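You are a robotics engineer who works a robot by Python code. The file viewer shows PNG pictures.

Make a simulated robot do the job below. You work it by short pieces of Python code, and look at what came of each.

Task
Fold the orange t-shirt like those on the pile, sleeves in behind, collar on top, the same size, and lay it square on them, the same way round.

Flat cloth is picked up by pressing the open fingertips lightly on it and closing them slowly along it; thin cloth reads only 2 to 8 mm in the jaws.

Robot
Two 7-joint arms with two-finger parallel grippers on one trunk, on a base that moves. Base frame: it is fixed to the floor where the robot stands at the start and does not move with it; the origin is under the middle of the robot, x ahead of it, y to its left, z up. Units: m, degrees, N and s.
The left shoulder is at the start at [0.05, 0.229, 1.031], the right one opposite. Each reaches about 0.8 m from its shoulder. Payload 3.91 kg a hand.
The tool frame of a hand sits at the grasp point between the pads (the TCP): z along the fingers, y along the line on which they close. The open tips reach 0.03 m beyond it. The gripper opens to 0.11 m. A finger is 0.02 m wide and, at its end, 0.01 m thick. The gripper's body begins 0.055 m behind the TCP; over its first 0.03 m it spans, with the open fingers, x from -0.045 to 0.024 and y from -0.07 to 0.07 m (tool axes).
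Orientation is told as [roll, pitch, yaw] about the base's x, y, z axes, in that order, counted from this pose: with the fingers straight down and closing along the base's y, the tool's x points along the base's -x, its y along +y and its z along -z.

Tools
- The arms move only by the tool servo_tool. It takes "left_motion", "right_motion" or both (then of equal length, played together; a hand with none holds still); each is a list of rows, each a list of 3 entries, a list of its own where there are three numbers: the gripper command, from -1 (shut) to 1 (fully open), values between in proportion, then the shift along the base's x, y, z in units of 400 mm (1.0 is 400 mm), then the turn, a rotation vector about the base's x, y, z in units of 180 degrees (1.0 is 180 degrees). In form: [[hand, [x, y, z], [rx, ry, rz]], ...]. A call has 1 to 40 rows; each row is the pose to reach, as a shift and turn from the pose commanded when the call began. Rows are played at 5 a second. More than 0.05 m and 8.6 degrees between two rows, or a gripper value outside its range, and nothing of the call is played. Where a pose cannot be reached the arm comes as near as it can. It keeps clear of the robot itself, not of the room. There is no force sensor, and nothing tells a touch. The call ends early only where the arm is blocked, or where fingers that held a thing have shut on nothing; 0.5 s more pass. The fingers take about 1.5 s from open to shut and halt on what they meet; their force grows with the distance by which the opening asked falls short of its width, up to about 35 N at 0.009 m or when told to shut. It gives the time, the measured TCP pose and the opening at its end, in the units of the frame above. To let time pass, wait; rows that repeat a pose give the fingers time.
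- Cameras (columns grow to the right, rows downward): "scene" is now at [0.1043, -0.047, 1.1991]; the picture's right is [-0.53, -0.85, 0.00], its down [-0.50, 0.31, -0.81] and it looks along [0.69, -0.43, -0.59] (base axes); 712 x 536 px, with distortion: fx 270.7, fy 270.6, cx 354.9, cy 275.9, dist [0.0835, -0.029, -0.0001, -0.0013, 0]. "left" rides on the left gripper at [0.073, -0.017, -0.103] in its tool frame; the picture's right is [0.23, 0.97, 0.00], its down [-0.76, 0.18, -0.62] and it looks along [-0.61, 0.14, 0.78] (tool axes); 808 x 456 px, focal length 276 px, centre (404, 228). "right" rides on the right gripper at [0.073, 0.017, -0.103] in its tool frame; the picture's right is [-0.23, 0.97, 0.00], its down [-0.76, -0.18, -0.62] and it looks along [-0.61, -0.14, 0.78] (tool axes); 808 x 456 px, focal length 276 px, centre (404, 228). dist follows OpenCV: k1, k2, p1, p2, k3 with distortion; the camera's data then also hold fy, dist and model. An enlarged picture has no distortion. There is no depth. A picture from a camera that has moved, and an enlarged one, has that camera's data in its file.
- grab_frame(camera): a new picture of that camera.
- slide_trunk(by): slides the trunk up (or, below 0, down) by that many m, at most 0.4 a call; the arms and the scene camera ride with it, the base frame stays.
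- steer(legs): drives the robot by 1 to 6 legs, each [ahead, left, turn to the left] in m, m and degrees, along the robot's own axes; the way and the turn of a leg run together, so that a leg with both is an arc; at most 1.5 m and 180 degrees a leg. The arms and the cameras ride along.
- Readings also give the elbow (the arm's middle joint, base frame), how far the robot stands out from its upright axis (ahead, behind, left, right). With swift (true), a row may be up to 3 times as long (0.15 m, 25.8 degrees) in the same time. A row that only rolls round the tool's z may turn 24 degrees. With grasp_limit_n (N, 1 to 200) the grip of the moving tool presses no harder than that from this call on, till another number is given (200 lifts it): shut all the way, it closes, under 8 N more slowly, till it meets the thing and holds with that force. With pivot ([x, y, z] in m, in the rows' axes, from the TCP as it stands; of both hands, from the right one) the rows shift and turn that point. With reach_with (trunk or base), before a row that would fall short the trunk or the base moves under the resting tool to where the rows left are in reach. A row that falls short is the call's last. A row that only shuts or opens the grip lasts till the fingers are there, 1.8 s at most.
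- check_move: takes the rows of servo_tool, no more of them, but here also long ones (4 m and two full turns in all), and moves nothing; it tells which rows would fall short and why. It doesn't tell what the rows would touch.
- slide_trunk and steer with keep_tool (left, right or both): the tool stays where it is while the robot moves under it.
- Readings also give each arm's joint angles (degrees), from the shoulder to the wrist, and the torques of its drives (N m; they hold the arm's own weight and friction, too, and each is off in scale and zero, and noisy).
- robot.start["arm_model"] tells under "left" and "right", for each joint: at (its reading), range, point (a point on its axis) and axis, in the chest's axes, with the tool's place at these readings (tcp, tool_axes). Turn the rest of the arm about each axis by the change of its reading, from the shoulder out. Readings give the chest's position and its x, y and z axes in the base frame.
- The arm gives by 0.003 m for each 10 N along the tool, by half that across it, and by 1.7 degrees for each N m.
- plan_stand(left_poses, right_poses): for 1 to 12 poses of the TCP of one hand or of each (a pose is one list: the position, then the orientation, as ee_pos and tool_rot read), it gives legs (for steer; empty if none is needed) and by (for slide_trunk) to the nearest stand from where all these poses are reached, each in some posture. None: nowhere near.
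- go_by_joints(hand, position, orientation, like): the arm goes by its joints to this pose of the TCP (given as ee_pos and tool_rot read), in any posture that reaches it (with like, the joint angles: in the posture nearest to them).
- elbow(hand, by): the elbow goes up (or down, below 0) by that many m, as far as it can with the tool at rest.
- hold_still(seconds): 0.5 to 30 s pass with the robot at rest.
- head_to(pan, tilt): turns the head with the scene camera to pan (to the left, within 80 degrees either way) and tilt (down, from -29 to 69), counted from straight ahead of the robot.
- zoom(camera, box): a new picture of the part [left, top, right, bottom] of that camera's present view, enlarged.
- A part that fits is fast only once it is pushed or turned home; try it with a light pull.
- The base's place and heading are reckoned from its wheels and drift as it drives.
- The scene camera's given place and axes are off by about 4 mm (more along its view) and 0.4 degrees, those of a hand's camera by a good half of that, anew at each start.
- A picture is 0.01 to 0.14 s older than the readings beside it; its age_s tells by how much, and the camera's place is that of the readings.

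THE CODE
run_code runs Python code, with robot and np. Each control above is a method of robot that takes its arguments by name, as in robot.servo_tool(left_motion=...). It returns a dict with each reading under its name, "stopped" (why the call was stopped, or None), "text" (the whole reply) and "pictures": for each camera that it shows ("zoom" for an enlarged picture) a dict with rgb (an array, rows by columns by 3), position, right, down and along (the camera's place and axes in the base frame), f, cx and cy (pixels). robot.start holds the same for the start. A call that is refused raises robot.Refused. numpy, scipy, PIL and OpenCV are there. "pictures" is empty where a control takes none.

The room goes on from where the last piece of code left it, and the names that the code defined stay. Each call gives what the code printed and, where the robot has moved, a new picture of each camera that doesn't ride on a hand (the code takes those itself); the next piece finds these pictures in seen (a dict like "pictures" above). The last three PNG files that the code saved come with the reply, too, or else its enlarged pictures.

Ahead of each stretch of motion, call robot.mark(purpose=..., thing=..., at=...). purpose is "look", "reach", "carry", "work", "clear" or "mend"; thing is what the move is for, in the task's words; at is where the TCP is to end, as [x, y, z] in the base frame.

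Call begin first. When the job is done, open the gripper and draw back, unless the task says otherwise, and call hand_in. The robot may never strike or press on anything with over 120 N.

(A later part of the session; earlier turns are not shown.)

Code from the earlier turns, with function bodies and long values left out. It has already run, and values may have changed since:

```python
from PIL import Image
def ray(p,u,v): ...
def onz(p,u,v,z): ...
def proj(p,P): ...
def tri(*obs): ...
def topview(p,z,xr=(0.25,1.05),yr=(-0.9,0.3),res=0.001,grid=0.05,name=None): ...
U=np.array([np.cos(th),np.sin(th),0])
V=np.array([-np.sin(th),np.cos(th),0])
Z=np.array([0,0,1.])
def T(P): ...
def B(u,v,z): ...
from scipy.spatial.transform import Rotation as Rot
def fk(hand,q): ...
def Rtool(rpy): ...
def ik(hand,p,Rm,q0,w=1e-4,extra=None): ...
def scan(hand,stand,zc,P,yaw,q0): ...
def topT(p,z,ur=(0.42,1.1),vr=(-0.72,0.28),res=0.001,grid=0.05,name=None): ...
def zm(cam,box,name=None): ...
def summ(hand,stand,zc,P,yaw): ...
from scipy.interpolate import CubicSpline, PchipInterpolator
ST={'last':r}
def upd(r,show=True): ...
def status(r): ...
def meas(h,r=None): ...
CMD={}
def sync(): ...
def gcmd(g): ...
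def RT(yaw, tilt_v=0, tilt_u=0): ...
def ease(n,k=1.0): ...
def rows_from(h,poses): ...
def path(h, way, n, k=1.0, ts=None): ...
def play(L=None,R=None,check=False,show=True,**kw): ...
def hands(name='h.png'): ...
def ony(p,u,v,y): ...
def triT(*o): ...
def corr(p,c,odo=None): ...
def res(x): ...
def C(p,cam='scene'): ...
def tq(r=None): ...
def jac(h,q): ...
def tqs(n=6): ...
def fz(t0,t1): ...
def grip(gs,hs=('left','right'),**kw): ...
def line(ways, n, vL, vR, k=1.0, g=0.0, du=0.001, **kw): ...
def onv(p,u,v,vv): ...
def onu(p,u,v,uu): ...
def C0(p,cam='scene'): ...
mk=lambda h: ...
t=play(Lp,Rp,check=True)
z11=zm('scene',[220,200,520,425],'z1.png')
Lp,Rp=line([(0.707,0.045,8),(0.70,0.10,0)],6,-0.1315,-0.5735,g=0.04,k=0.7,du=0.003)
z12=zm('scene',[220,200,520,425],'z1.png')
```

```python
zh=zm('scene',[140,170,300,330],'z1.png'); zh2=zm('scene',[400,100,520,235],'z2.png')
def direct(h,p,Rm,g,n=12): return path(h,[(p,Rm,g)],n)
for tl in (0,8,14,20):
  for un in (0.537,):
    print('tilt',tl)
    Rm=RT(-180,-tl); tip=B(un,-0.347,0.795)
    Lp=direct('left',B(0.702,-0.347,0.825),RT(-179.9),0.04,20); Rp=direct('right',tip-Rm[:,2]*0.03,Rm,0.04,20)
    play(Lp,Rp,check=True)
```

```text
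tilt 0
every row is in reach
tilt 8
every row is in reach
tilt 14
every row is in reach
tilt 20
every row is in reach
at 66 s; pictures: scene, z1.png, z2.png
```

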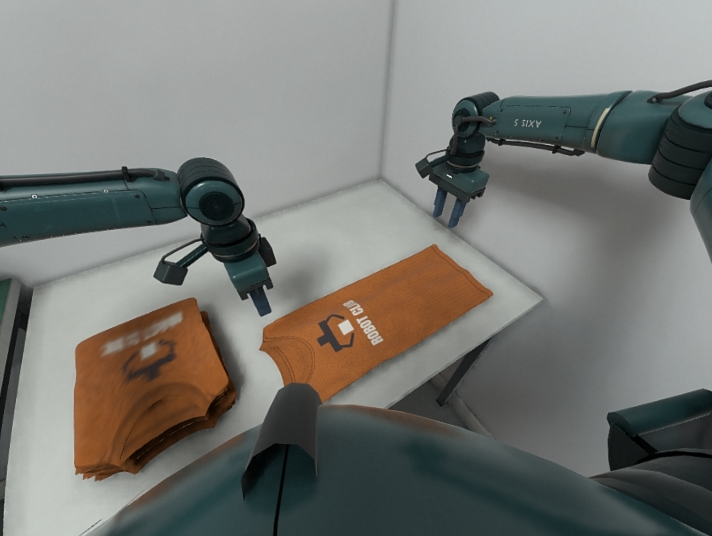

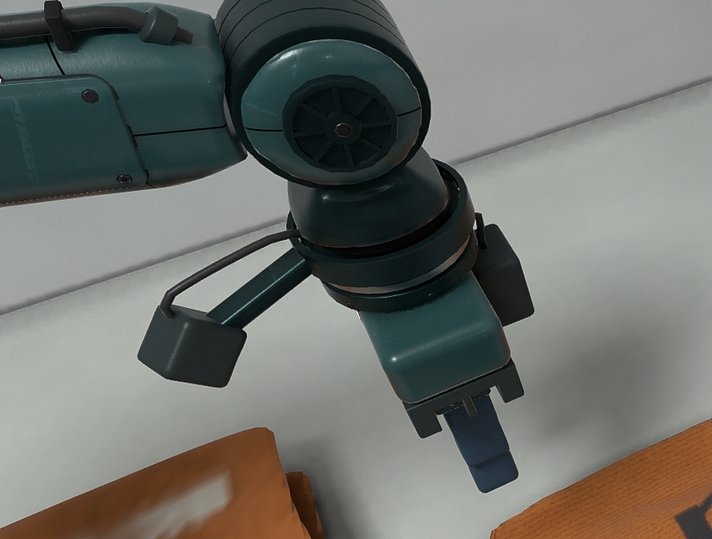

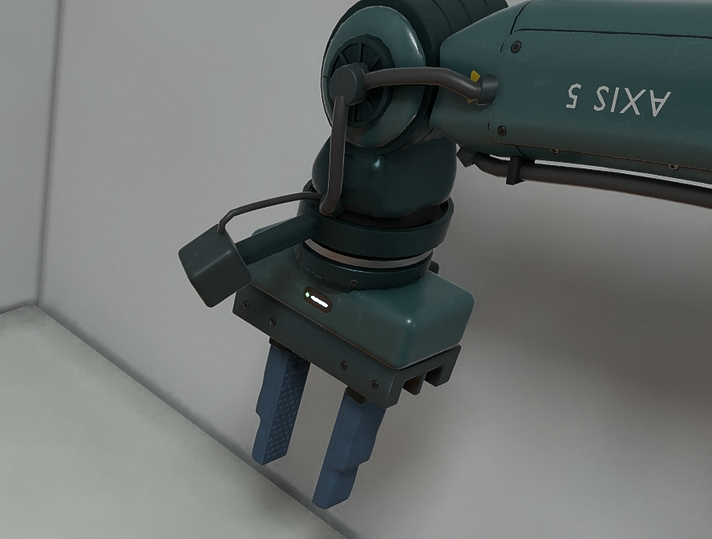

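```python
q=C(zh); print('cam tip',onu(q,138,357,0.69),onu(q,160,310,0.675),'box',onu(q,535,314,0.68),onu(q,535,314,0.70),onu(q,520,262,0.68),'hand v -0.1314 z .915')
from scipy.spatial import cKDTree
def boxpts(x,y,z,s=0.006):
    g=np.stack(np.meshgrid(*[np.linspace(a,b,max(2,int(abs(b-a)/s)+1)) for a,b in (x,y,z)],indexing='ij'),-1).reshape(-1,3); return g
def handpts(h):
    cy=-0.017 if h=='left' else 0.017
    a=np.linspace(0,2*np.pi,30); cyl=np.array([[0.042*np.cos(t),0.042*np.sin(t),z] for t in a for z in np.linspace(-0.105,-0.24,20)])
    return np.vstack([boxpts((-.026,.026),(-.07,.07),(-.105,-.055)),boxpts((-.047,-.024),(-.03,.03),(-.11,-.06)),boxpts((.06,.105),(cy-.022,cy+.022),(-.135,-.088)),cyl])
HP={h:handpts(h) for h in ('left','right')}
def clear(Lp,Rp):
    return [round(float(cKDTree(HP['left']@l[1].T+l[0]).query(HP['right']@r[1].T+r[0])[0].min()),3) for l,r in zip(Lp,Rp)]
TL=5
def tipw(u,v,z,Rm,g): return (B(u,v,z)-Rm[:,2]*0.03,Rm,g)
Lp=path('left',[tipw(0.703,-0.26,0.875,RT(-145),0.046),tipw(0.702,-0.347,0.83,RT(-179.9),0.05)],16)
Rp=path('right',[tipw(0.57,-0.47,0.885,RT(-140,-3),0.046),tipw(0.537,-0.347,0.83,RT(-179.9,-TL),0.05)],16)
print(clear(Lp,Rp)); play(Lp,Rp,check=True)
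```

```text
cam tip [ 0.69  -0.03   1.026] [ 0.675 -0.048  1.054] box [ 0.68  -0.172  0.981] [ 0.7   -0.175  0.962] [ 0.68  -0.172  1.013] hand v -0.1314 z .915
[0.286, 0.276, 0.259, 0.236, 0.209, 0.18, 0.151, 0.12, 0.088, 0.06, 0.038, 0.025, 0.022, 0.022, 0.023, 0.024]
every row is in reach
at 66 s; pictures: scene
```

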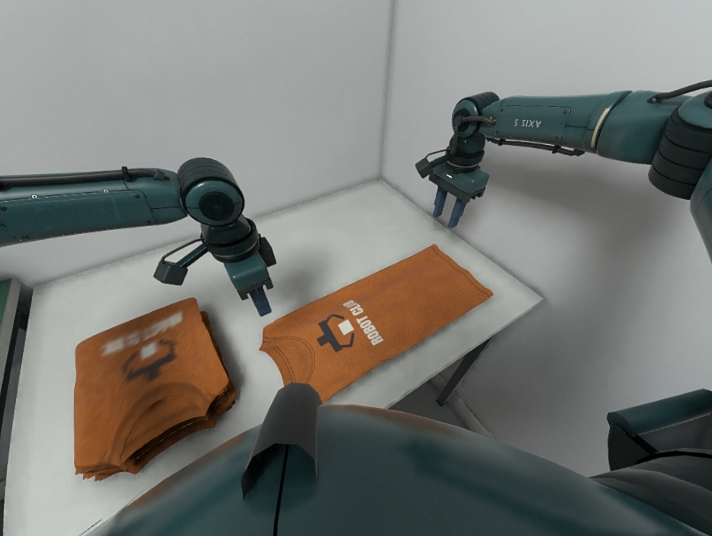

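```python
robot.mark(purpose='reach',thing='orange t-shirt',at=B(0.702,-0.347,0.815).tolist())
play(Lp,Rp); tq()
L13,R13=hands()
A=topT(C(L13,'left'),0.795,ur=(0.48,0.76),vr=(-0.5,-0.2),res=0.0006); Bm=topT(C(R13,'right'),0.795,ur=(0.48,0.76),vr=(-0.5,-0.2),res=0.0006)
Image.fromarray(np.hstack([A,Bm])).save('t.png')
```

```text
Traceback (most recent call last):
  File "code34", line 3, in <module>
    play(Lp,Rp); tq()
    ~~~~^^^^^^^
  File "code8", line 41, in play
    r=robot.servo_tool(**a,**kw)
Refused: row 7 steps farther than a row can; nothing moved
at 66 s; pictures: scene
```

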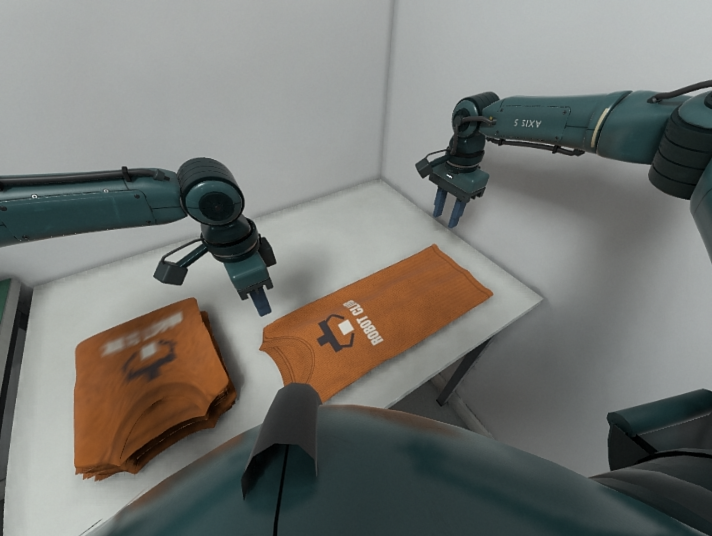

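```python
def steps(h,P):
    P=[tuple(CMD[h])]+P
    return round(max(np.linalg.norm(a[0]-b[0]) for a,b in zip(P,P[1:])),3),round(max(np.degrees(Rot.from_matrix(a[1]@b[1].T).magnitude()) for a,b in zip(P,P[1:])),1)
Lp=path('left',[tipw(0.703,-0.26,0.875,RT(-145),0.046),tipw(0.702,-0.347,0.83,RT(-179.9),0.05)],20)
Rp=path('right',[tipw(0.57,-0.47,0.885,RT(-140,-3),0.046),tipw(0.537,-0.347,0.83,RT(-179.9,-TL),0.05)],20)
print(steps('left',Lp),steps('right',Rp),min(clear(Lp,Rp)))
robot.mark(purpose='reach',thing='orange t-shirt',at=B(0.702,-0.347,0.815).tolist())
play(Lp,Rp); tq()
L13,R13=hands()
A=topT(C(L13,'left'),0.795,ur=(0.48,0.76),vr=(-0.5,-0.2),res=0.0006); Bm=topT(C(R13,'right'),0.795,ur=(0.48,0.76),vr=(-0.5,-0.2),res=0.0006)
Image.fromarray(np.hstack([A,Bm])).save('t.png')
```

```text
(np.float64(0.017), np.float64(7.1)) (np.float64(0.023), np.float64(7.0)) 0.022
t 71.0 stopped None base [0.2435, -0.1183, -31.9] chest z 1.1334
  left uvz [ 0.7012 -0.3469  0.8597] rot [-0.2, 0.1, 168.0] gap 0.0511 elbow [ 0.629 -0.06   1.1  ] q [84.2, -14.9, -99.9, 44.6, 91.9, -80.3, -100.1]
  right uvz [ 0.5345 -0.347   0.8596] rot [0.0, 4.9, 168.1] gap 0.0484 elbow [ 0.364 -0.576  1.168] q [101.6, 47.5, -121.6, 128.2, -103.0, 64.8, 62.1]
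  tqL [13.46, -1.31, 5.98, 0.63, 0.16, 0.26, 0.15] tqR [10.81, -0.52, 4.49, 0.41, 0.03, 0.07, -0.07]
at 71 s; pictures: scene, h.png, t.png
```

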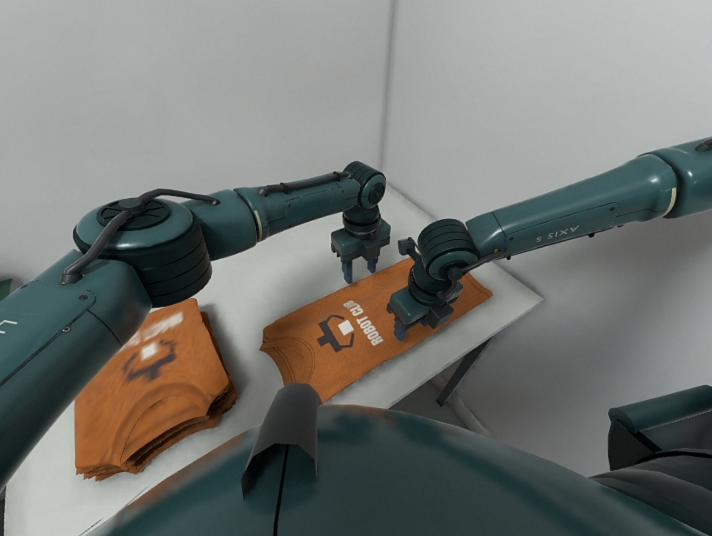

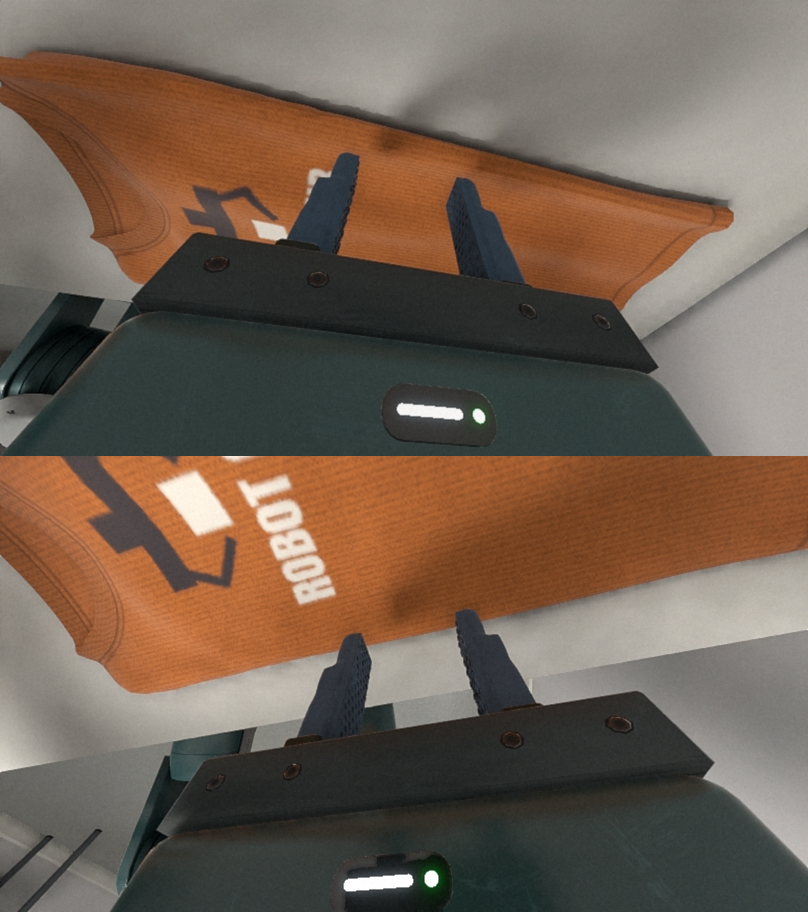

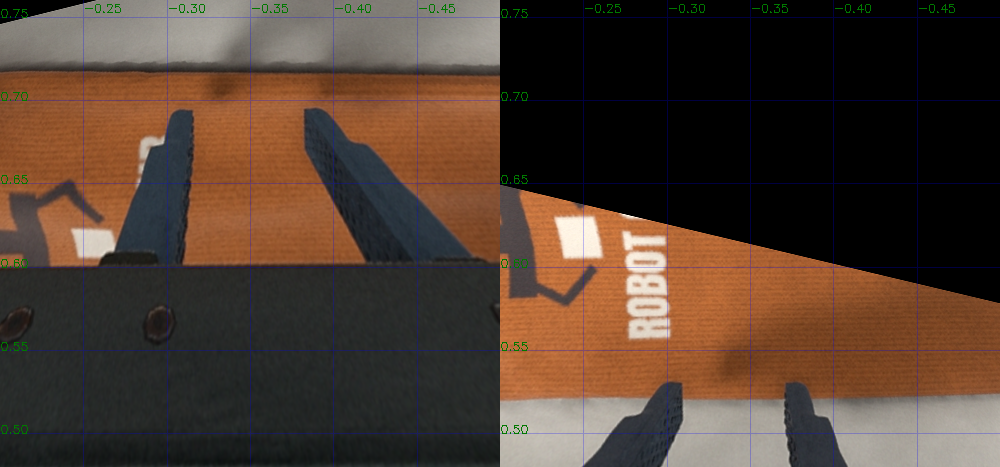

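```python
VM=-0.344
t0=tqs(1)
Lp=path('left',[tipw(0.701,VM,0.7845,RT(-179.9),0.05)],6)
Rp=path('right',[tipw(0.538,VM,0.7865,RT(-179.9,-TL),0.05)],6)
play(Lp,Rp); tq(); print(fz(t0,tqs(1)),[ (T(meas(h)[0]-CMD[h][0])).round(4) for h in ('left','right')])
L14,R14=hands()
```

```text
t 72.8 stopped None base [0.2435, -0.1183, -31.9] chest z 1.1326
  left uvz [ 0.7008 -0.3438  0.818 ] rot [0.1, 0.1, 168.1] gap 0.0503 elbow [ 0.623 -0.062  1.075] q [79.5, -15.6, -101.2, 42.0, 89.3, -76.9, -101.3]
  right uvz [ 0.5351 -0.3444  0.817 ] rot [0.0, 5.0, 168.1] gap 0.0484 elbow [ 0.379 -0.571  1.147] q [96.3, 44.7, -124.6, 125.0, -109.5, 60.7, 64.7]
  tqL [10.42, -1.49, 4.42, 0.68, 0.3, 0.22, 0.11] tqR [10.62, -0.01, 3.82, 1.26, 0.12, 0.05, 0.02]
{'left': 6.7, 'right': 1.1} [array([-0.0002,  0.0002,  0.0035]), array([-0.0003, -0.0004,  0.0006])]
at 73 s; pictures: scene, h.png
```

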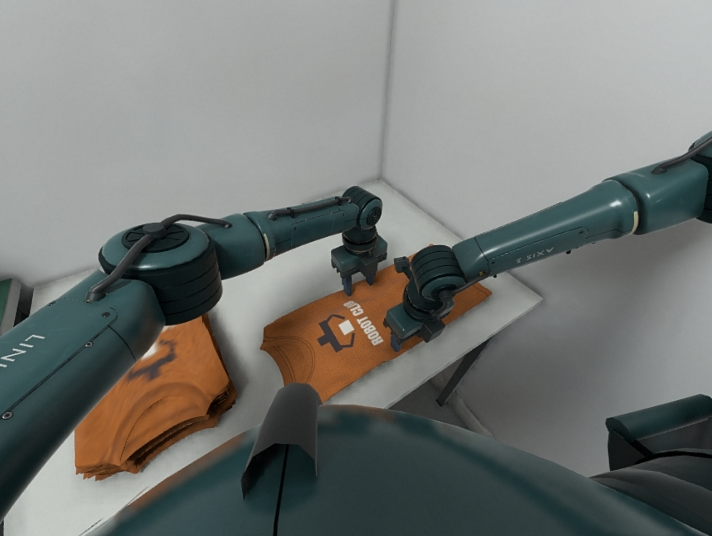

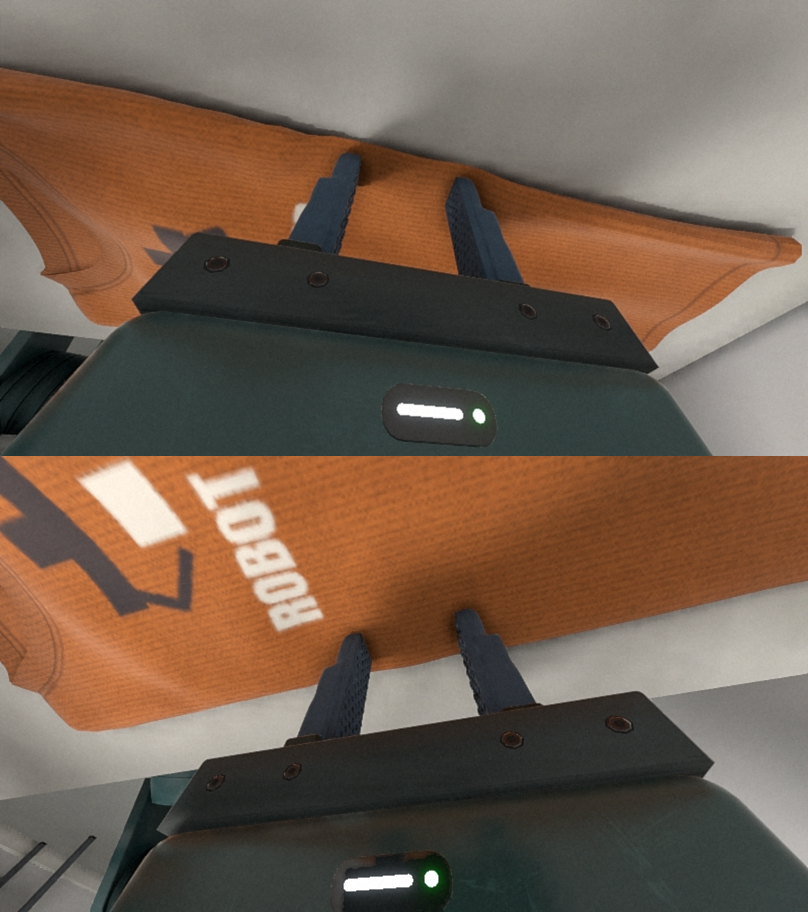

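```python
robot.mark(purpose='work',thing='orange t-shirt',at=B(0.701,VM+0.021,0.817).tolist())
gs=[0.05,0.046,0.042,0.038,0.034,0.03,0.026,0.022,0.018,0.014,0.01,0.005,0.0,0.0]
mk=lambda h,dz:[(CMD[h][0]+V*(0.05-max(g,0.008))/2+Z*dz,CMD[h][1],g) for g in gs]
play(mk('left',0.0008),mk('right',-0.0018)); tq()
L15,R15=hands()
zl3=zm('left',[280,80,560,240],'z1.png'); zr3=zm('right',[280,80,560,240],'z2.png')
```

```text
t 76.7 stopped None base [0.2435, -0.1183, -31.9] chest z 1.1322
  left uvz [ 0.7005 -0.324   0.8184] rot [0.0, -0.1, 168.2] gap 0.0074 elbow [ 0.642 -0.038  1.081] q [81.1, -10.3, -102.7, 50.9, 90.2, -75.9, -97.6]
  right uvz [ 0.5352 -0.3238  0.8165] rot [0.1, 5.2, 168.1] gap 0.0059 elbow [ 0.395 -0.561  1.143] q [95.0, 41.3, -123.1, 125.6, -110.6, 62.0, 69.1]
  tqL [10.44, -1.0, 4.79, 0.09, -0.01, 0.08, 0.11] tqR [9.36, -0.43, 3.24, 1.03, 0.24, -0.07, 0.0]
at 77 s; pictures: scene, h.png, z1.png, z2.png
```

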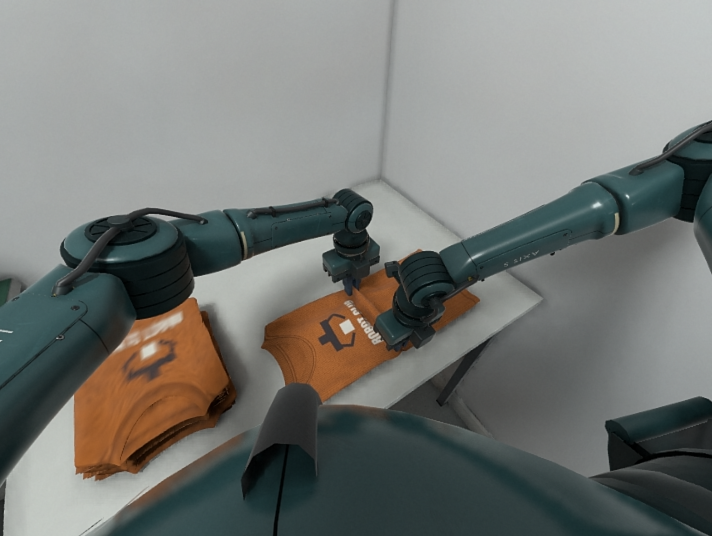

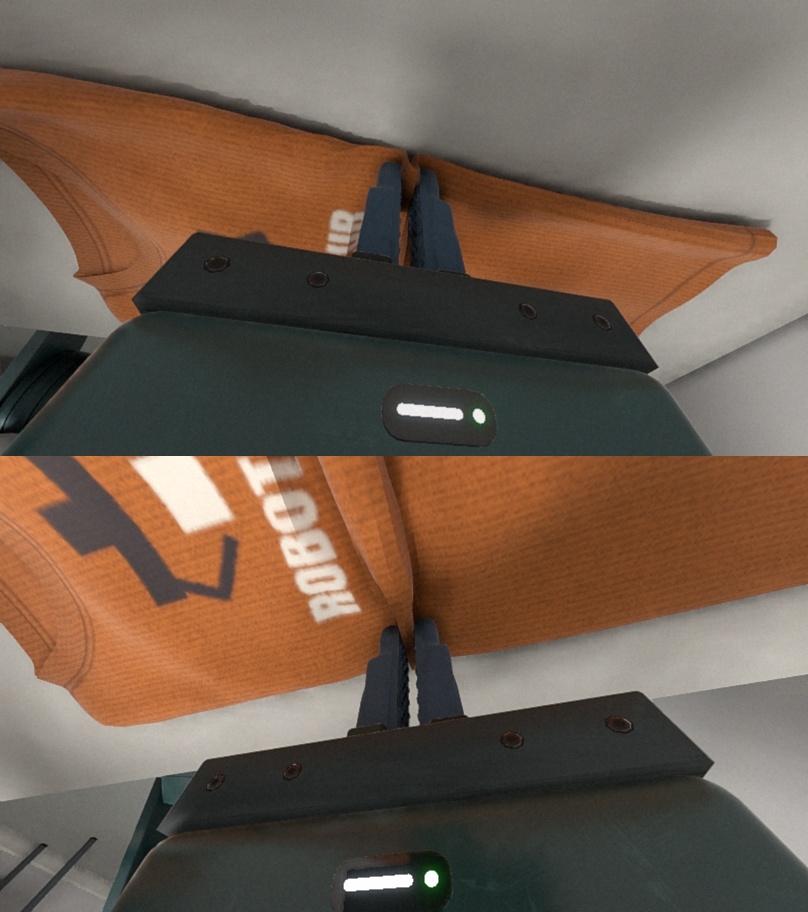

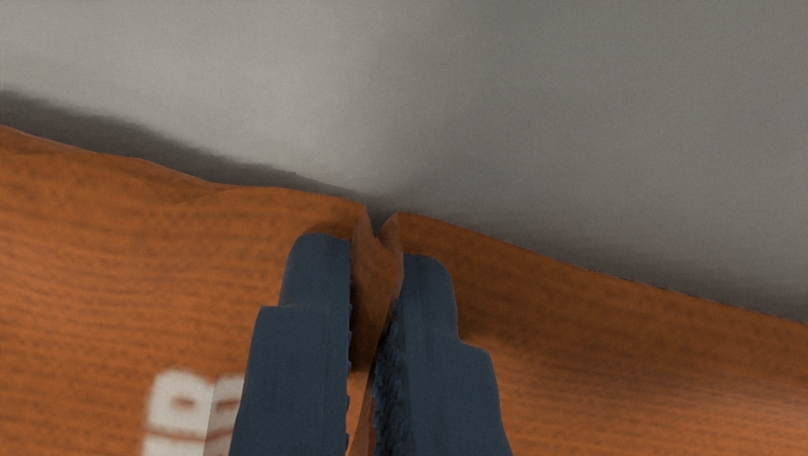

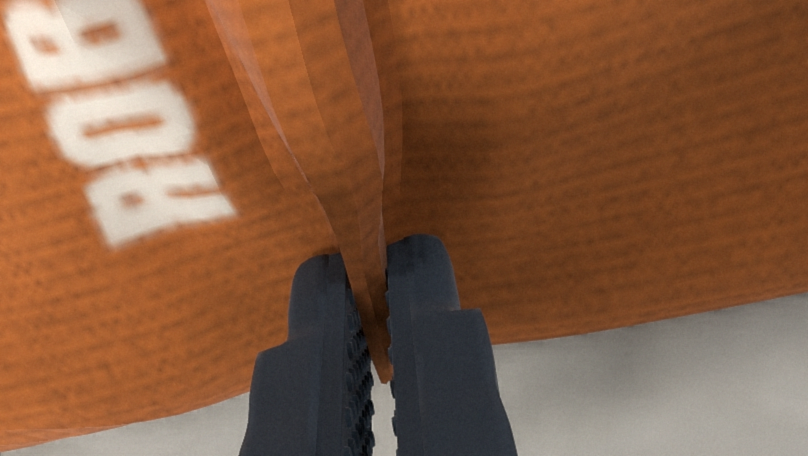

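```python
def pair(uc,vc,z,ang,half=0.082,lean=0,g=0.0):
    # ang: turn from the pinch attitude; lean: tips toward the collar half
    Rz=Rot.from_euler('z',ang,degrees=True).as_matrix(); out=[]
    for s,R0_ in ((1,RT(-179.9)),(-1,RT(-179.9,-TL))):
        Rm=Rz@Rot.from_rotvec(U*np.radians(lean)).as_matrix()@R0_
        tip=B(uc,vc,z+(0.001 if s>0 else -0.001))+Rz@U*s*half
        out.append((tip-Rm[:,2]*0.03,Rm,g))
    return out
def pairpath(keys,n,k=1.0,ts=None):
    K=np.array(keys,float)
    if ts is None:
        d=np.linalg.norm(np.diff(K[:,:3],axis=0),axis=1)+0.002*np.abs(np.diff(K[:,3]))+1e-4; ts=np.r_[0,np.cumsum(d)]/d.sum()
    S=PchipInterpolator(ts,K)(ease(n,k)); P=[pair(*s) for s in S]
    return [p[0] for p in P],[p[1] for p in P]
robot.mark(purpose='work',thing='orange t-shirt',at=B(0.70,-0.323,1.12).tolist())
K0=[0.6193,-0.3235,0.7865,0,0.0815,0]
K1=[0.6193,-0.3235,1.085,0,0.0825,0]
Lp,Rp=pairpath([K0,[0.6193,-0.3235,0.85,0,0.0825,0],K1],20)
print(steps('left',Lp),steps('right',Rp),min(clear(Lp,Rp)))
t=play(Lp,Rp,check=True)
if 'short' not in t: play(Lp,Rp); tq()
L16,R16=hands()
z16=zm('scene',[260,130,520,400],'z1.png')
```

```text
(np.float64(0.023), np.float64(0.0)) (np.float64(0.023), np.float64(0.0)) 0.022
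every row is in reach
t 81.0 stopped None base [0.2435, -0.1183, -31.9] chest z 1.1313
  left uvz [ 0.7013 -0.3232  1.116 ] rot [-0.1, -0.1, 168.1] gap 0.0074 elbow [ 0.624 -0.043  1.232] q [109.3, -12.2, -85.8, 43.8, 103.5, -103.6, -101.7]
  right uvz [ 0.5343 -0.3238  1.114 ] rot [0.3, 5.0, 168.2] gap 0.0059 elbow [ 0.33  -0.556  1.274] q [129.2, 46.0, -98.4, 121.1, -60.7, 90.8, 53.8]
  tqL [13.33, 1.45, 6.02, -0.86, 0.13, 0.28, 0.07] tqR [10.03, -2.42, 4.64, -3.12, 0.03, 0.07, -0.05]
at 82 s; pictures: scene, h.png, z1.png
```

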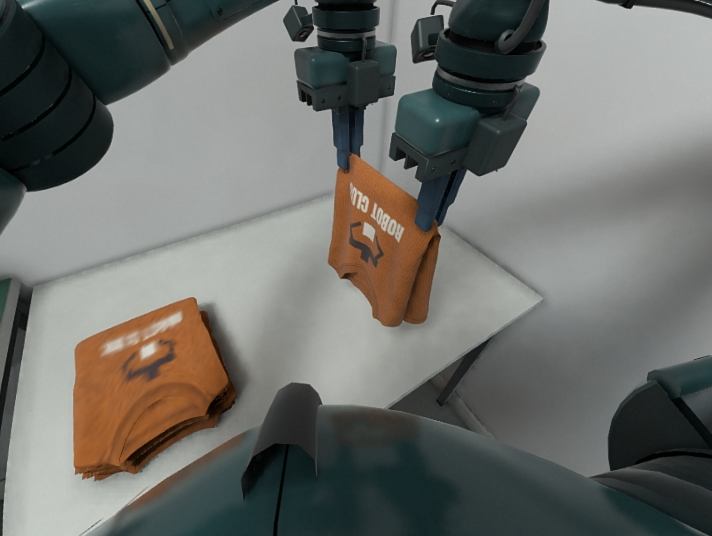

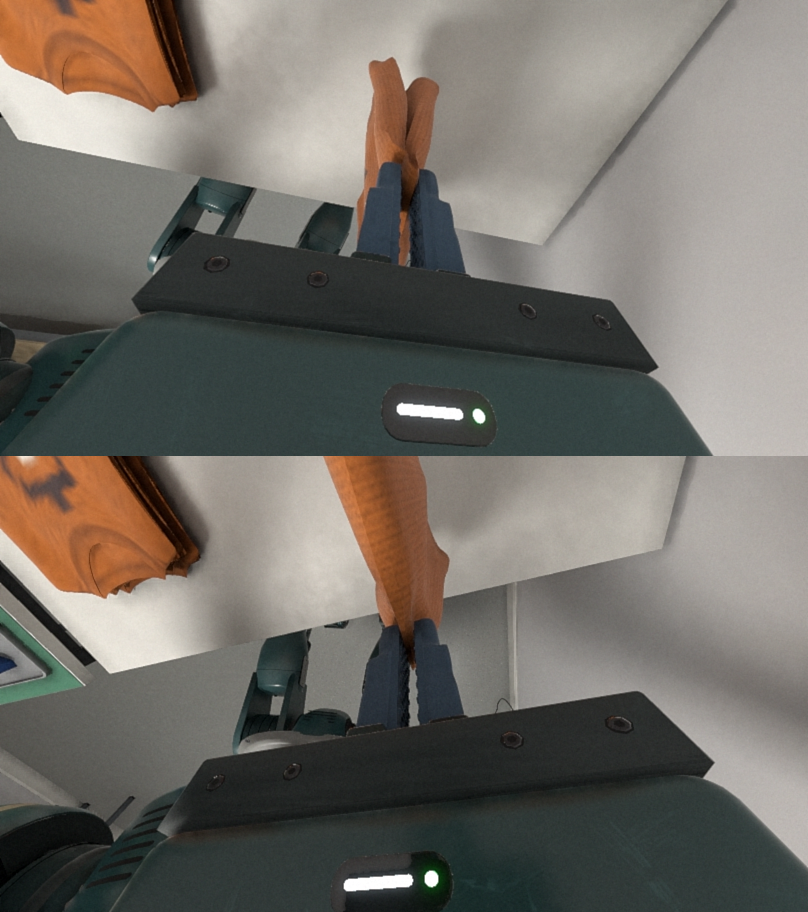

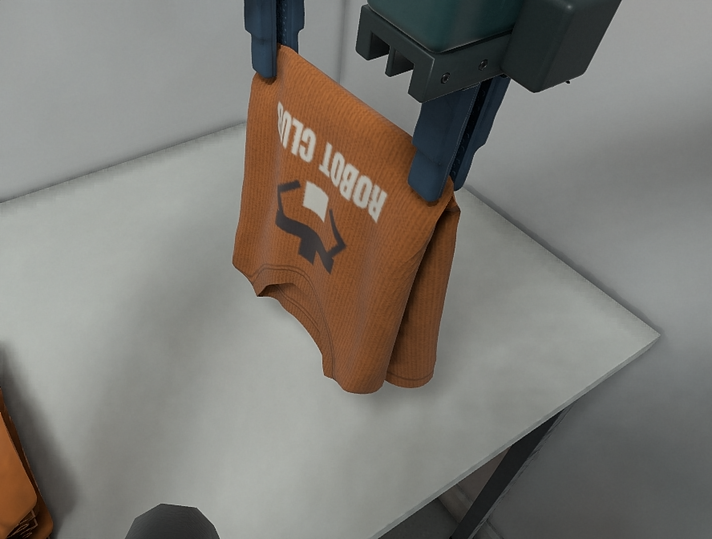

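```python
print('knee',triT((C(L16,'left'),155,260),(C(R16,'right'),241,290)))
print('neck tips',onv(C(z16),257,296,-0.31),onv(C(z16),326,378,-0.31),'hem',onv(C(z16),420,387,-0.35))
def ikpose(h,pose,stand,zc,q0):
    u0,v0,hd=stand; Rb=Rot.from_euler('z',hd-12,degrees=True).as_matrix()
    p=Rb.T@(pose[0]-B(u0,v0,zc)); q,e=ik(h,p,Rb.T@pose[1],np.array(q0,float),w=2e-3)
    ps=fk(h,q)[2]; return q.round(0),round(e,4),round(np.linalg.norm(ps[5]-ps[1]),3),T(Rb@ps[3]+B(u0,v0,zc)).round(2)
b0=T(np.array([0.2435,-0.1183,0])); print(b0)
qL_=ST['last']['left_joint angles'];qR_=ST['last']['right_joint angles']
stn=(b0[0],b0[1],7)
for key in ([0.555,0.067,1.10,90,0.082,0],[0.68,0.067,0.95,90,0.082,0],[0.815,0.067,0.85,90,0.082,10],[0.815,0.067,0.85,90,0.082,20]):
    pl,pr=pair(*key); print(key,T(pl[1][:,2]).round(2)); print('  L',ikpose('left',pl,stn,1.132,[110,20,-90,100,100,-90,0]));print('  R',ikpose('right',pr,stn,1.132,[120,30,-100,100,-70,90,0]))
a=zm('right',[200,150,380,320],'z1.png')
```

```text
knee (array([0.2656, 0.0909, 0.8243]), [0.0006, 0.0006])
neck tips [ 0.74  -0.31   0.802] [ 0.601 -0.31   0.813] hem [ 0.521 -0.35   0.871]
[ 0.26277489 -0.06508836  0.        ]
[0.555, 0.067, 1.1, 90, 0.082, 0] [ 0.  0. -1.]
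  L (array([ 116.,   50.,  -79.,  122.,  121., -106.,  -19.]), np.float64(0.0), np.float64(0.331), array([0.45, 0.41, 1.23]))
  R (array([125.,  18., -88., 111., -55.,  85.,  11.]), np.float64(0.0), np.float64(0.38), array([ 0.59, -0.33,  1.3 ]))
[0.68, 0.067, 0.95, 90, 0.082, 0] [ 0.  0. -1.]
  L (array([101.,  42., -96., 106.,  98., -89., -33.]), np.float64(0.0), np.float64(0.398), array([0.5 , 0.39, 1.18]))
  R (array([ 106.,   18., -102.,  100.,  -76.,   76.,   -5.]), np.float64(0.0), np.float64(0.425), array([ 0.64, -0.33,  1.21]))
[0.815, 0.067, 0.85, 90, 0.082, 10] [-0.17  0.   -0.98]
  L (array([ 87.,  15., -98.,  49.,  98., -90., -63.]), np.float64(0.0001), np.float64(0.573), array([0.58, 0.26, 1.11]))
  R (array([  88.,    3., -103.,   47.,  -71.,   82.,  -41.]), np.float64(0.0001), np.float64(0.575), array([ 0.65, -0.25,  1.12]))
[0.815, 0.067, 0.85, 90, 0.082, 20] [-0.34  0.   -0.94]
  L (array([  84.,   -1.,  -96.,   16.,   97., -102.,  -80.]), np.float64(0.0006), np.float64(0.61), array([0.59, 0.18, 1.1 ]))
  R (array([  84.,   -9., -100.,   18.,  -68.,   95.,  -56.]), np.float64(0.0005), np.float64(0.609), array([ 0.63, -0.18,  1.1 ]))
at 82 s; pictures: z1.png
```

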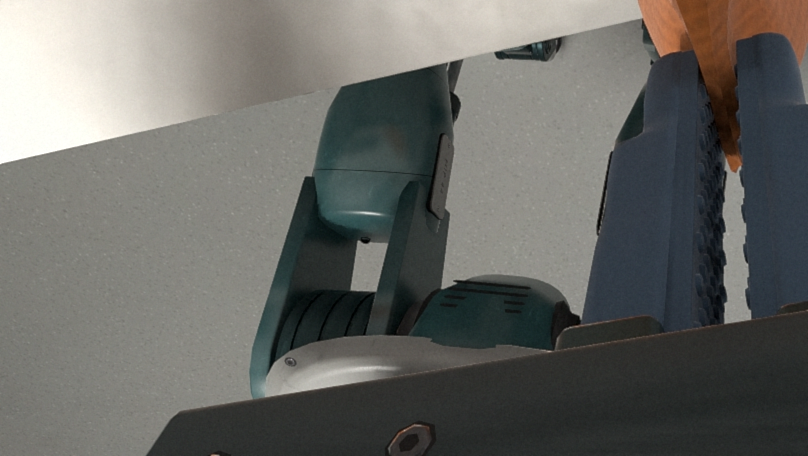

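```python
print('neck',onu(C(z16),257,296,0.675),onu(C(z16),326,378,0.563))
robot.mark(purpose='carry',thing='orange t-shirt',at=B(0.535,0.149,1.13).tolist())
c0=b0[:2]; d=np.array([0.535,0.067])-c0; a_=np.radians(-27); pre=c0+np.array([[np.cos(a_),-np.sin(a_)],[np.sin(a_),np.cos(a_)]])@d
K2=[pre[0],pre[1],1.10,63,0.0825,0]; print(K2)
Lp,Rp=pairpath([K1,[0.595,-0.22,1.10,28,0.0825,0],K2],20)
print(steps('left',Lp),steps('right',Rp),min(clear(Lp,Rp)))
t=play(Lp,Rp,check=True)
if 'short' not in t:
    r=play(Lp,Rp)
    if not r['stopped']:
        upd(robot.steer(legs=[[0,0,27]])); sync()
        upd(robot.head_to(pan=10,tilt=50),False)
L17,R17=hands()
```

```text
neck [ 0.675 -0.277  0.886] [ 0.563 -0.28   0.888]
[np.float64(0.5652961020599891), np.float64(-0.07098438196026109), 1.1, 63, 0.0825, 0]
(np.float64(0.027), np.float64(4.9)) (np.float64(0.014), np.float64(4.9)) 0.024
every row is in reach
t 86.2 stopped None base [0.2435, -0.1183, -31.9] chest z 1.1321
  left uvz [0.6026 0.0029 1.1303] rot [-0.1, -0.1, -129.2] gap 0.007 elbow [0.633 0.291 1.239] q [120.5, 52.0, -82.2, 125.8, 124.8, -103.4, -17.9]
  right uvz [ 0.5266 -0.1473  1.1288] rot [0.1, 5.1, -128.8] gap 0.0055 elbow [ 0.442 -0.453  1.3  ] q [123.4, 17.4, -84.0, 113.6, -55.8, 86.3, 15.1]
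t 88.4 stopped None base [0.2471, -0.1192, -5.5] chest z 1.1322
  left uvz [0.5365 0.1462 1.1304] rot [-0.1, -0.1, -102.9] gap 0.007 elbow [0.437 0.418 1.239] q [120.5, 52.0, -82.2, 125.7, 124.8, -103.4, -17.9]
  right uvz [ 0.5352 -0.0215  1.1286] rot [0.1, 5.1, -102.5] gap 0.0055 elbow [ 0.594 -0.332  1.3  ] q [123.4, 17.3, -84.0, 113.5, -55.8, 86.3, 15.1]
at 92 s; pictures: scene, h.png
```

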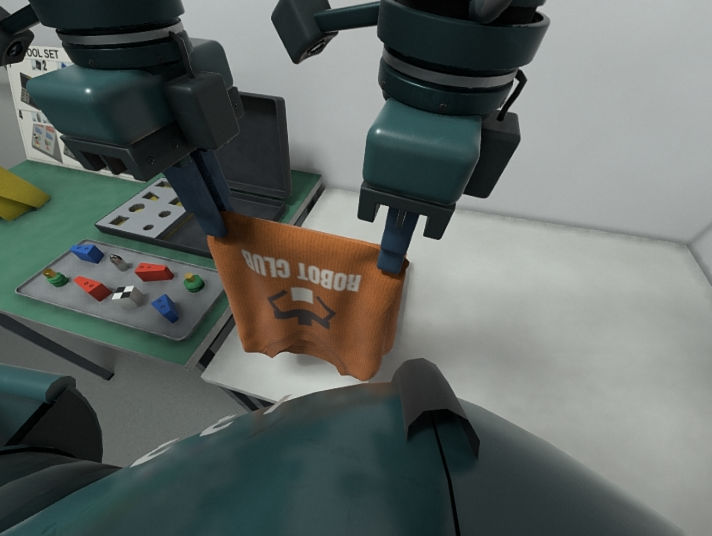

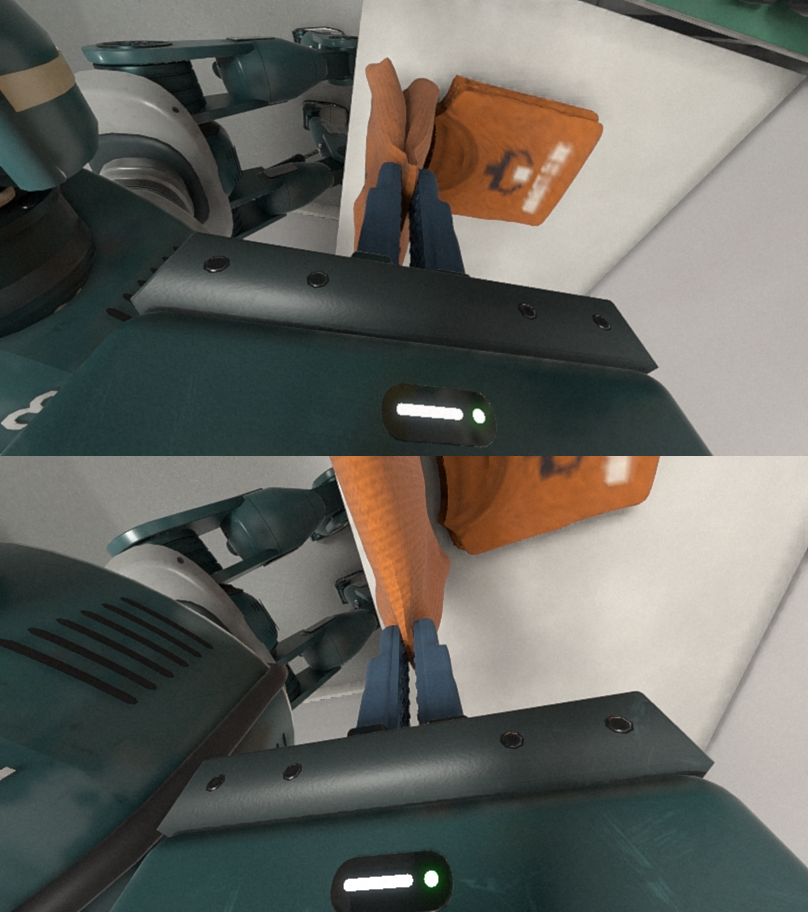

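```python
zl17=zm('left',[340,40,640,240],'z1.png'); zr17=zm('right',[340,0,680,190])
A=topT(C(zl17,'left'),0.836,ur=(0.48,0.88),vr=(-0.08,0.22),res=0.0006); Bm=topT(C(zr17,'right'),0.836,ur=(0.48,0.88),vr=(-0.08,0.22),res=0.0006)
Image.fromarray(np.hstack([A,Bm])).save('t.png')
zs17=zm('scene',[190,190,430,400],'z2.png')
```

```text
at 92 s; pictures: z1.png, t.png, z2.png
```

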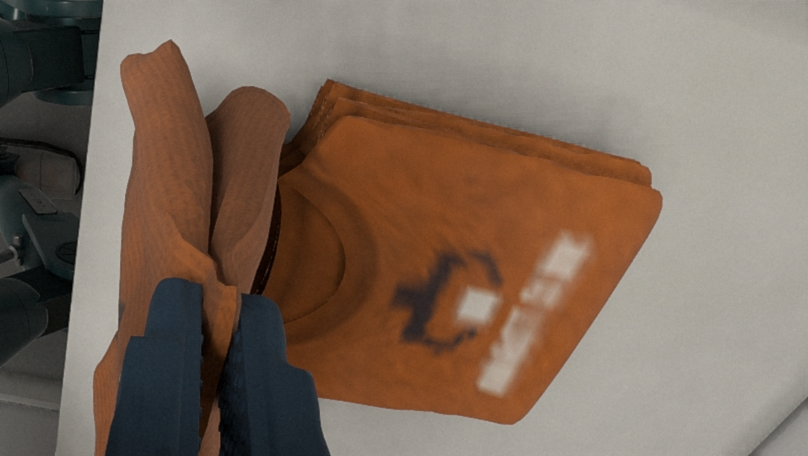

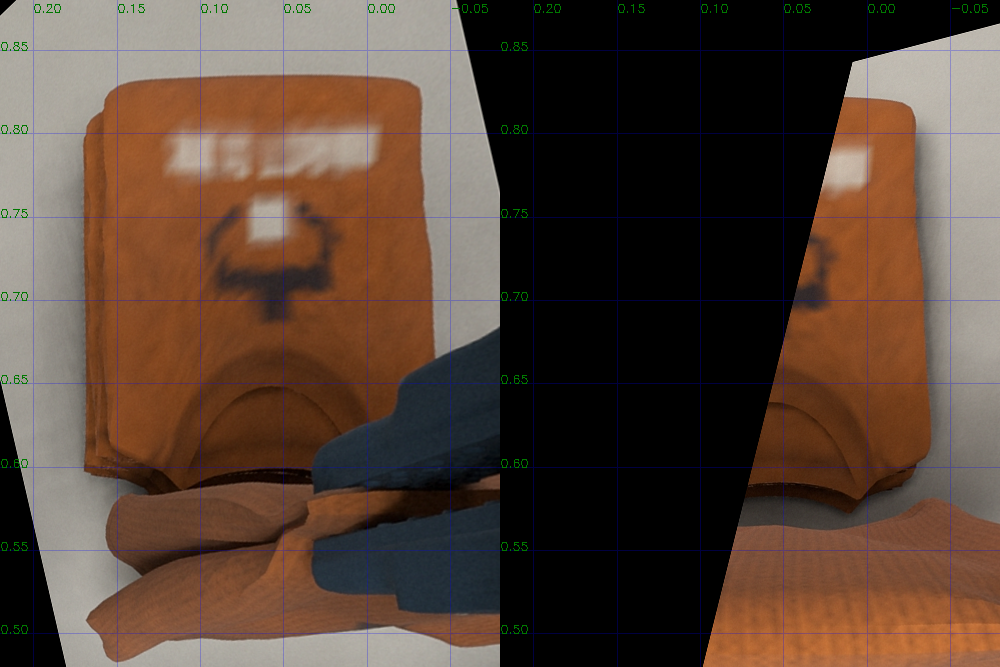

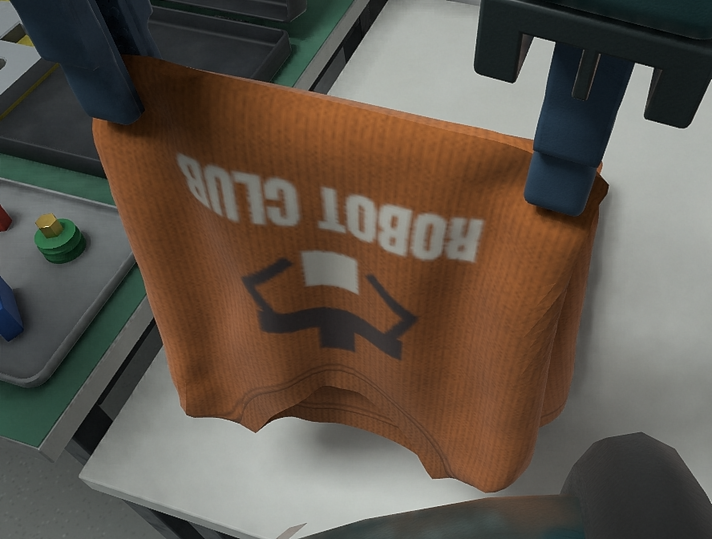

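```python
def xf(p,pose0,pose1):
    Rr=pose1[1]@pose0[1].T; q=dict(p); q['position']=Rr@(p['position']-pose0[0])+pose1[0]
    for k in ('right','down','along'): q[k]=Rr@p[k]
    return q
old=(B(0.7013,-0.3232,1.116),Rtool([-0.1,-0.1,168.1])); new=meas('left')
o=xf(C(z16),old,new)
print('neck L',triT((o,257,296),(C(zs17),258,431)),'neck R',triT((o,326,378),(C(zs17),432,477)),'sq',triT((o,315,201),(C(zs17),330,272)))
print('shoulder L',triT((o,233,263),(C(zs17),186,415)),triT((C(zs17),186,415),(C(zl17,'left'),122,65)))
for vv in (0.14,0.155): print('hem L',onv(C(zl17,'left'),250,87,vv),onv(C(zl17,'left'),289,118,vv))
print('hem R',triT((o,425,385),(C(zs17),555,418)))
for z in (0.87,0.89): print(T(onz(C(zl17,'left'),289,118,z)).round(3),T(onz(C(zl17,'left'),250,87,z)).round(3))
```

```text
neck L (array([0.4955, 0.1278, 0.8911]), [0.0022, 0.0022]) neck R (array([0.5075, 0.0271, 0.8653]), [0.0017, 0.0017]) sq (array([0.5161, 0.0668, 1.0426]), [0.0027, 0.0027])
shoulder L (array([0.4875, 0.1614, 0.912 ]), [0.0007, 0.0007]) (array([0.4898, 0.1632, 0.9081]), [0.0004, 0.0004])
hem L [0.566 0.14  0.736] [0.588 0.14  0.806]
hem L [0.557 0.155 0.83 ] [0.574 0.155 0.887]
hem R (array([ 0.5583, -0.0363,  0.8898]), [0.004, 0.004])
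[0.577 0.152 0.87 ] [0.553 0.161 0.87 ]
[0.574 0.156 0.89 ] [0.551 0.165 0.89 ]
at 92 s; pictures: none, as the robot has not moved
```

```python
robot.mark(purpose='carry',thing='orange t-shirt',at=B(0.81,0.145,0.883).tolist())
K3=[0.5358,0.0625,1.0995,89.3,0.083,0]
K4=[0.70,0.060,0.932,91.3,0.0825,4]
Lp,Rp=pairpath([K3,[0.529,0.059,1.05,90.5,0.0825,0],[0.545,0.058,1.024,91,0.0825,0],[0.597,0.058,1.016,91.3,0.0825,0],[0.64,0.059,0.988,91.3,0.0825,1],K4],22,k=0.8)
print(steps('left',Lp),steps('right',Rp),min(clear(Lp,Rp)))
t=play(Lp,Rp,check=True)
if 'short' not in t: play(Lp,Rp); tq()
L18,R18=hands()
zs18=zm('scene',[200,200,440,400],'z2.png')
```

```text
(np.float64(0.019), np.float64(0.5)) (np.float64(0.019), np.float64(0.5)) 0.024
every row is in reach
t 97.4 stopped None base [0.2471, -0.1191, -5.5] chest z 1.1325
  left uvz [0.7009 0.1425 0.9628] rot [-3.7, 0.1, -100.4] gap 0.007 elbow [0.519 0.372 1.167] q [98.3, 38.2, -97.4, 98.7, 99.1, -89.0, -35.1]
  right uvz [ 0.704  -0.0247  0.9608] rot [-3.8, 5.2, -101.1] gap 0.0055 elbow [ 0.64  -0.329  1.187] q [101.2, 17.8, -101.1, 92.0, -74.6, 78.0, -13.0]
  tqL [11.59, -0.96, 8.0, -0.89, 0.2, 0.07, 0.11] tqR [14.37, 0.62, 5.63, -1.31, 0.19, 0.08, -0.04]
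at 97 s; pictures: scene, h.png, z2.png
```

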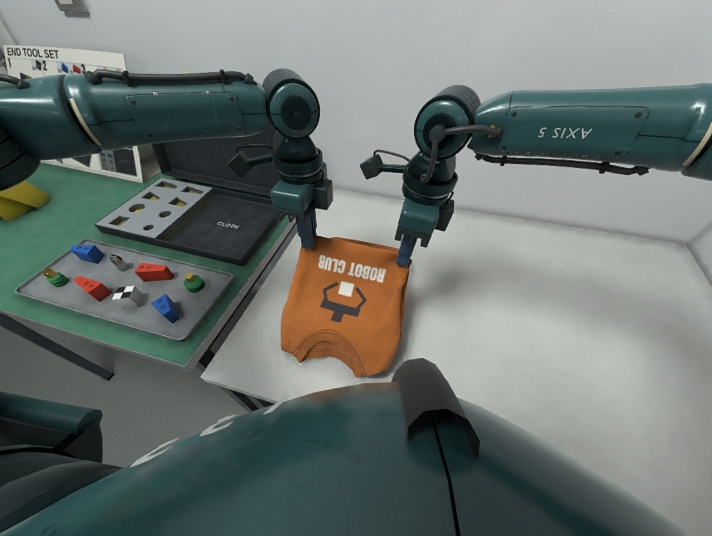

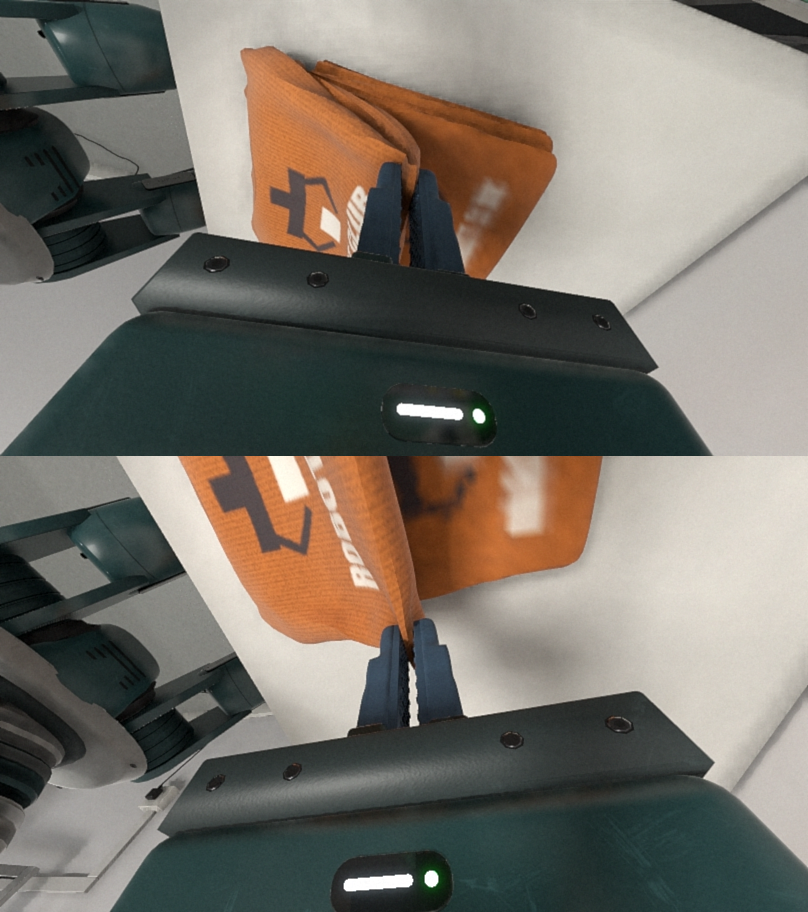

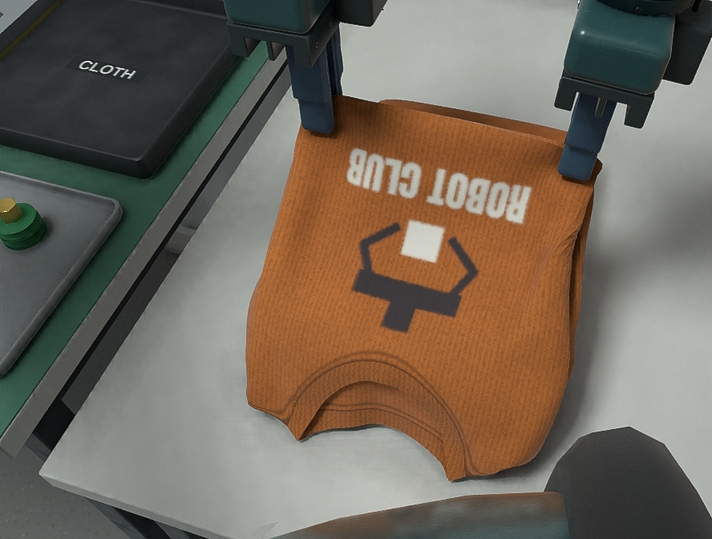

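```python
K5=[0.797,0.0625,0.86,91.3,0.0825,10]
Lp,Rp=pairpath([K4,[0.755,0.0615,0.884,91.3,0.0825,8],K5],10,k=0.8)
t=play(Lp,Rp,check=True)
if 'short' not in t: play(Lp,Rp); tq()
L19,R19=hands()
zs19=zm('scene',[220,200,440,380],'z2.png')
A=topT(C(zs19),0.845,ur=(0.5,0.88),vr=(-0.09,0.21),res=0.0006); Bm=topT(C(L19,'left'),0.84,ur=(0.5,0.88),vr=(-0.09,0.21),res=0.0006)
Image.fromarray(np.hstack([A,Bm])).save('t.png')
```

```text
every row is in reach
t 99.7 stopped None base [0.247, -0.1191, -5.5] chest z 1.1325
  left uvz [0.8007 0.1448 0.8911] rot [-9.8, -0.2, -100.4] gap 0.007 elbow [0.572 0.289 1.12 ] q [88.1, 20.2, -97.9, 59.2, 98.5, -89.9, -56.3]
  right uvz [ 0.8035 -0.0218  0.8893] rot [-9.9, 5.2, -101.3] gap 0.0055 elbow [ 0.648 -0.266  1.125] q [89.4, 6.2, -101.7, 54.5, -72.5, 82.0, -38.7]
  tqL [14.41, 0.28, 7.06, -0.01, -0.11, 0.17, 0.23] tqR [16.52, 0.75, 4.27, -0.74, -0.05, 0.11, -0.05]
at 100 s; pictures: scene, h.png, z2.png, t.png
```

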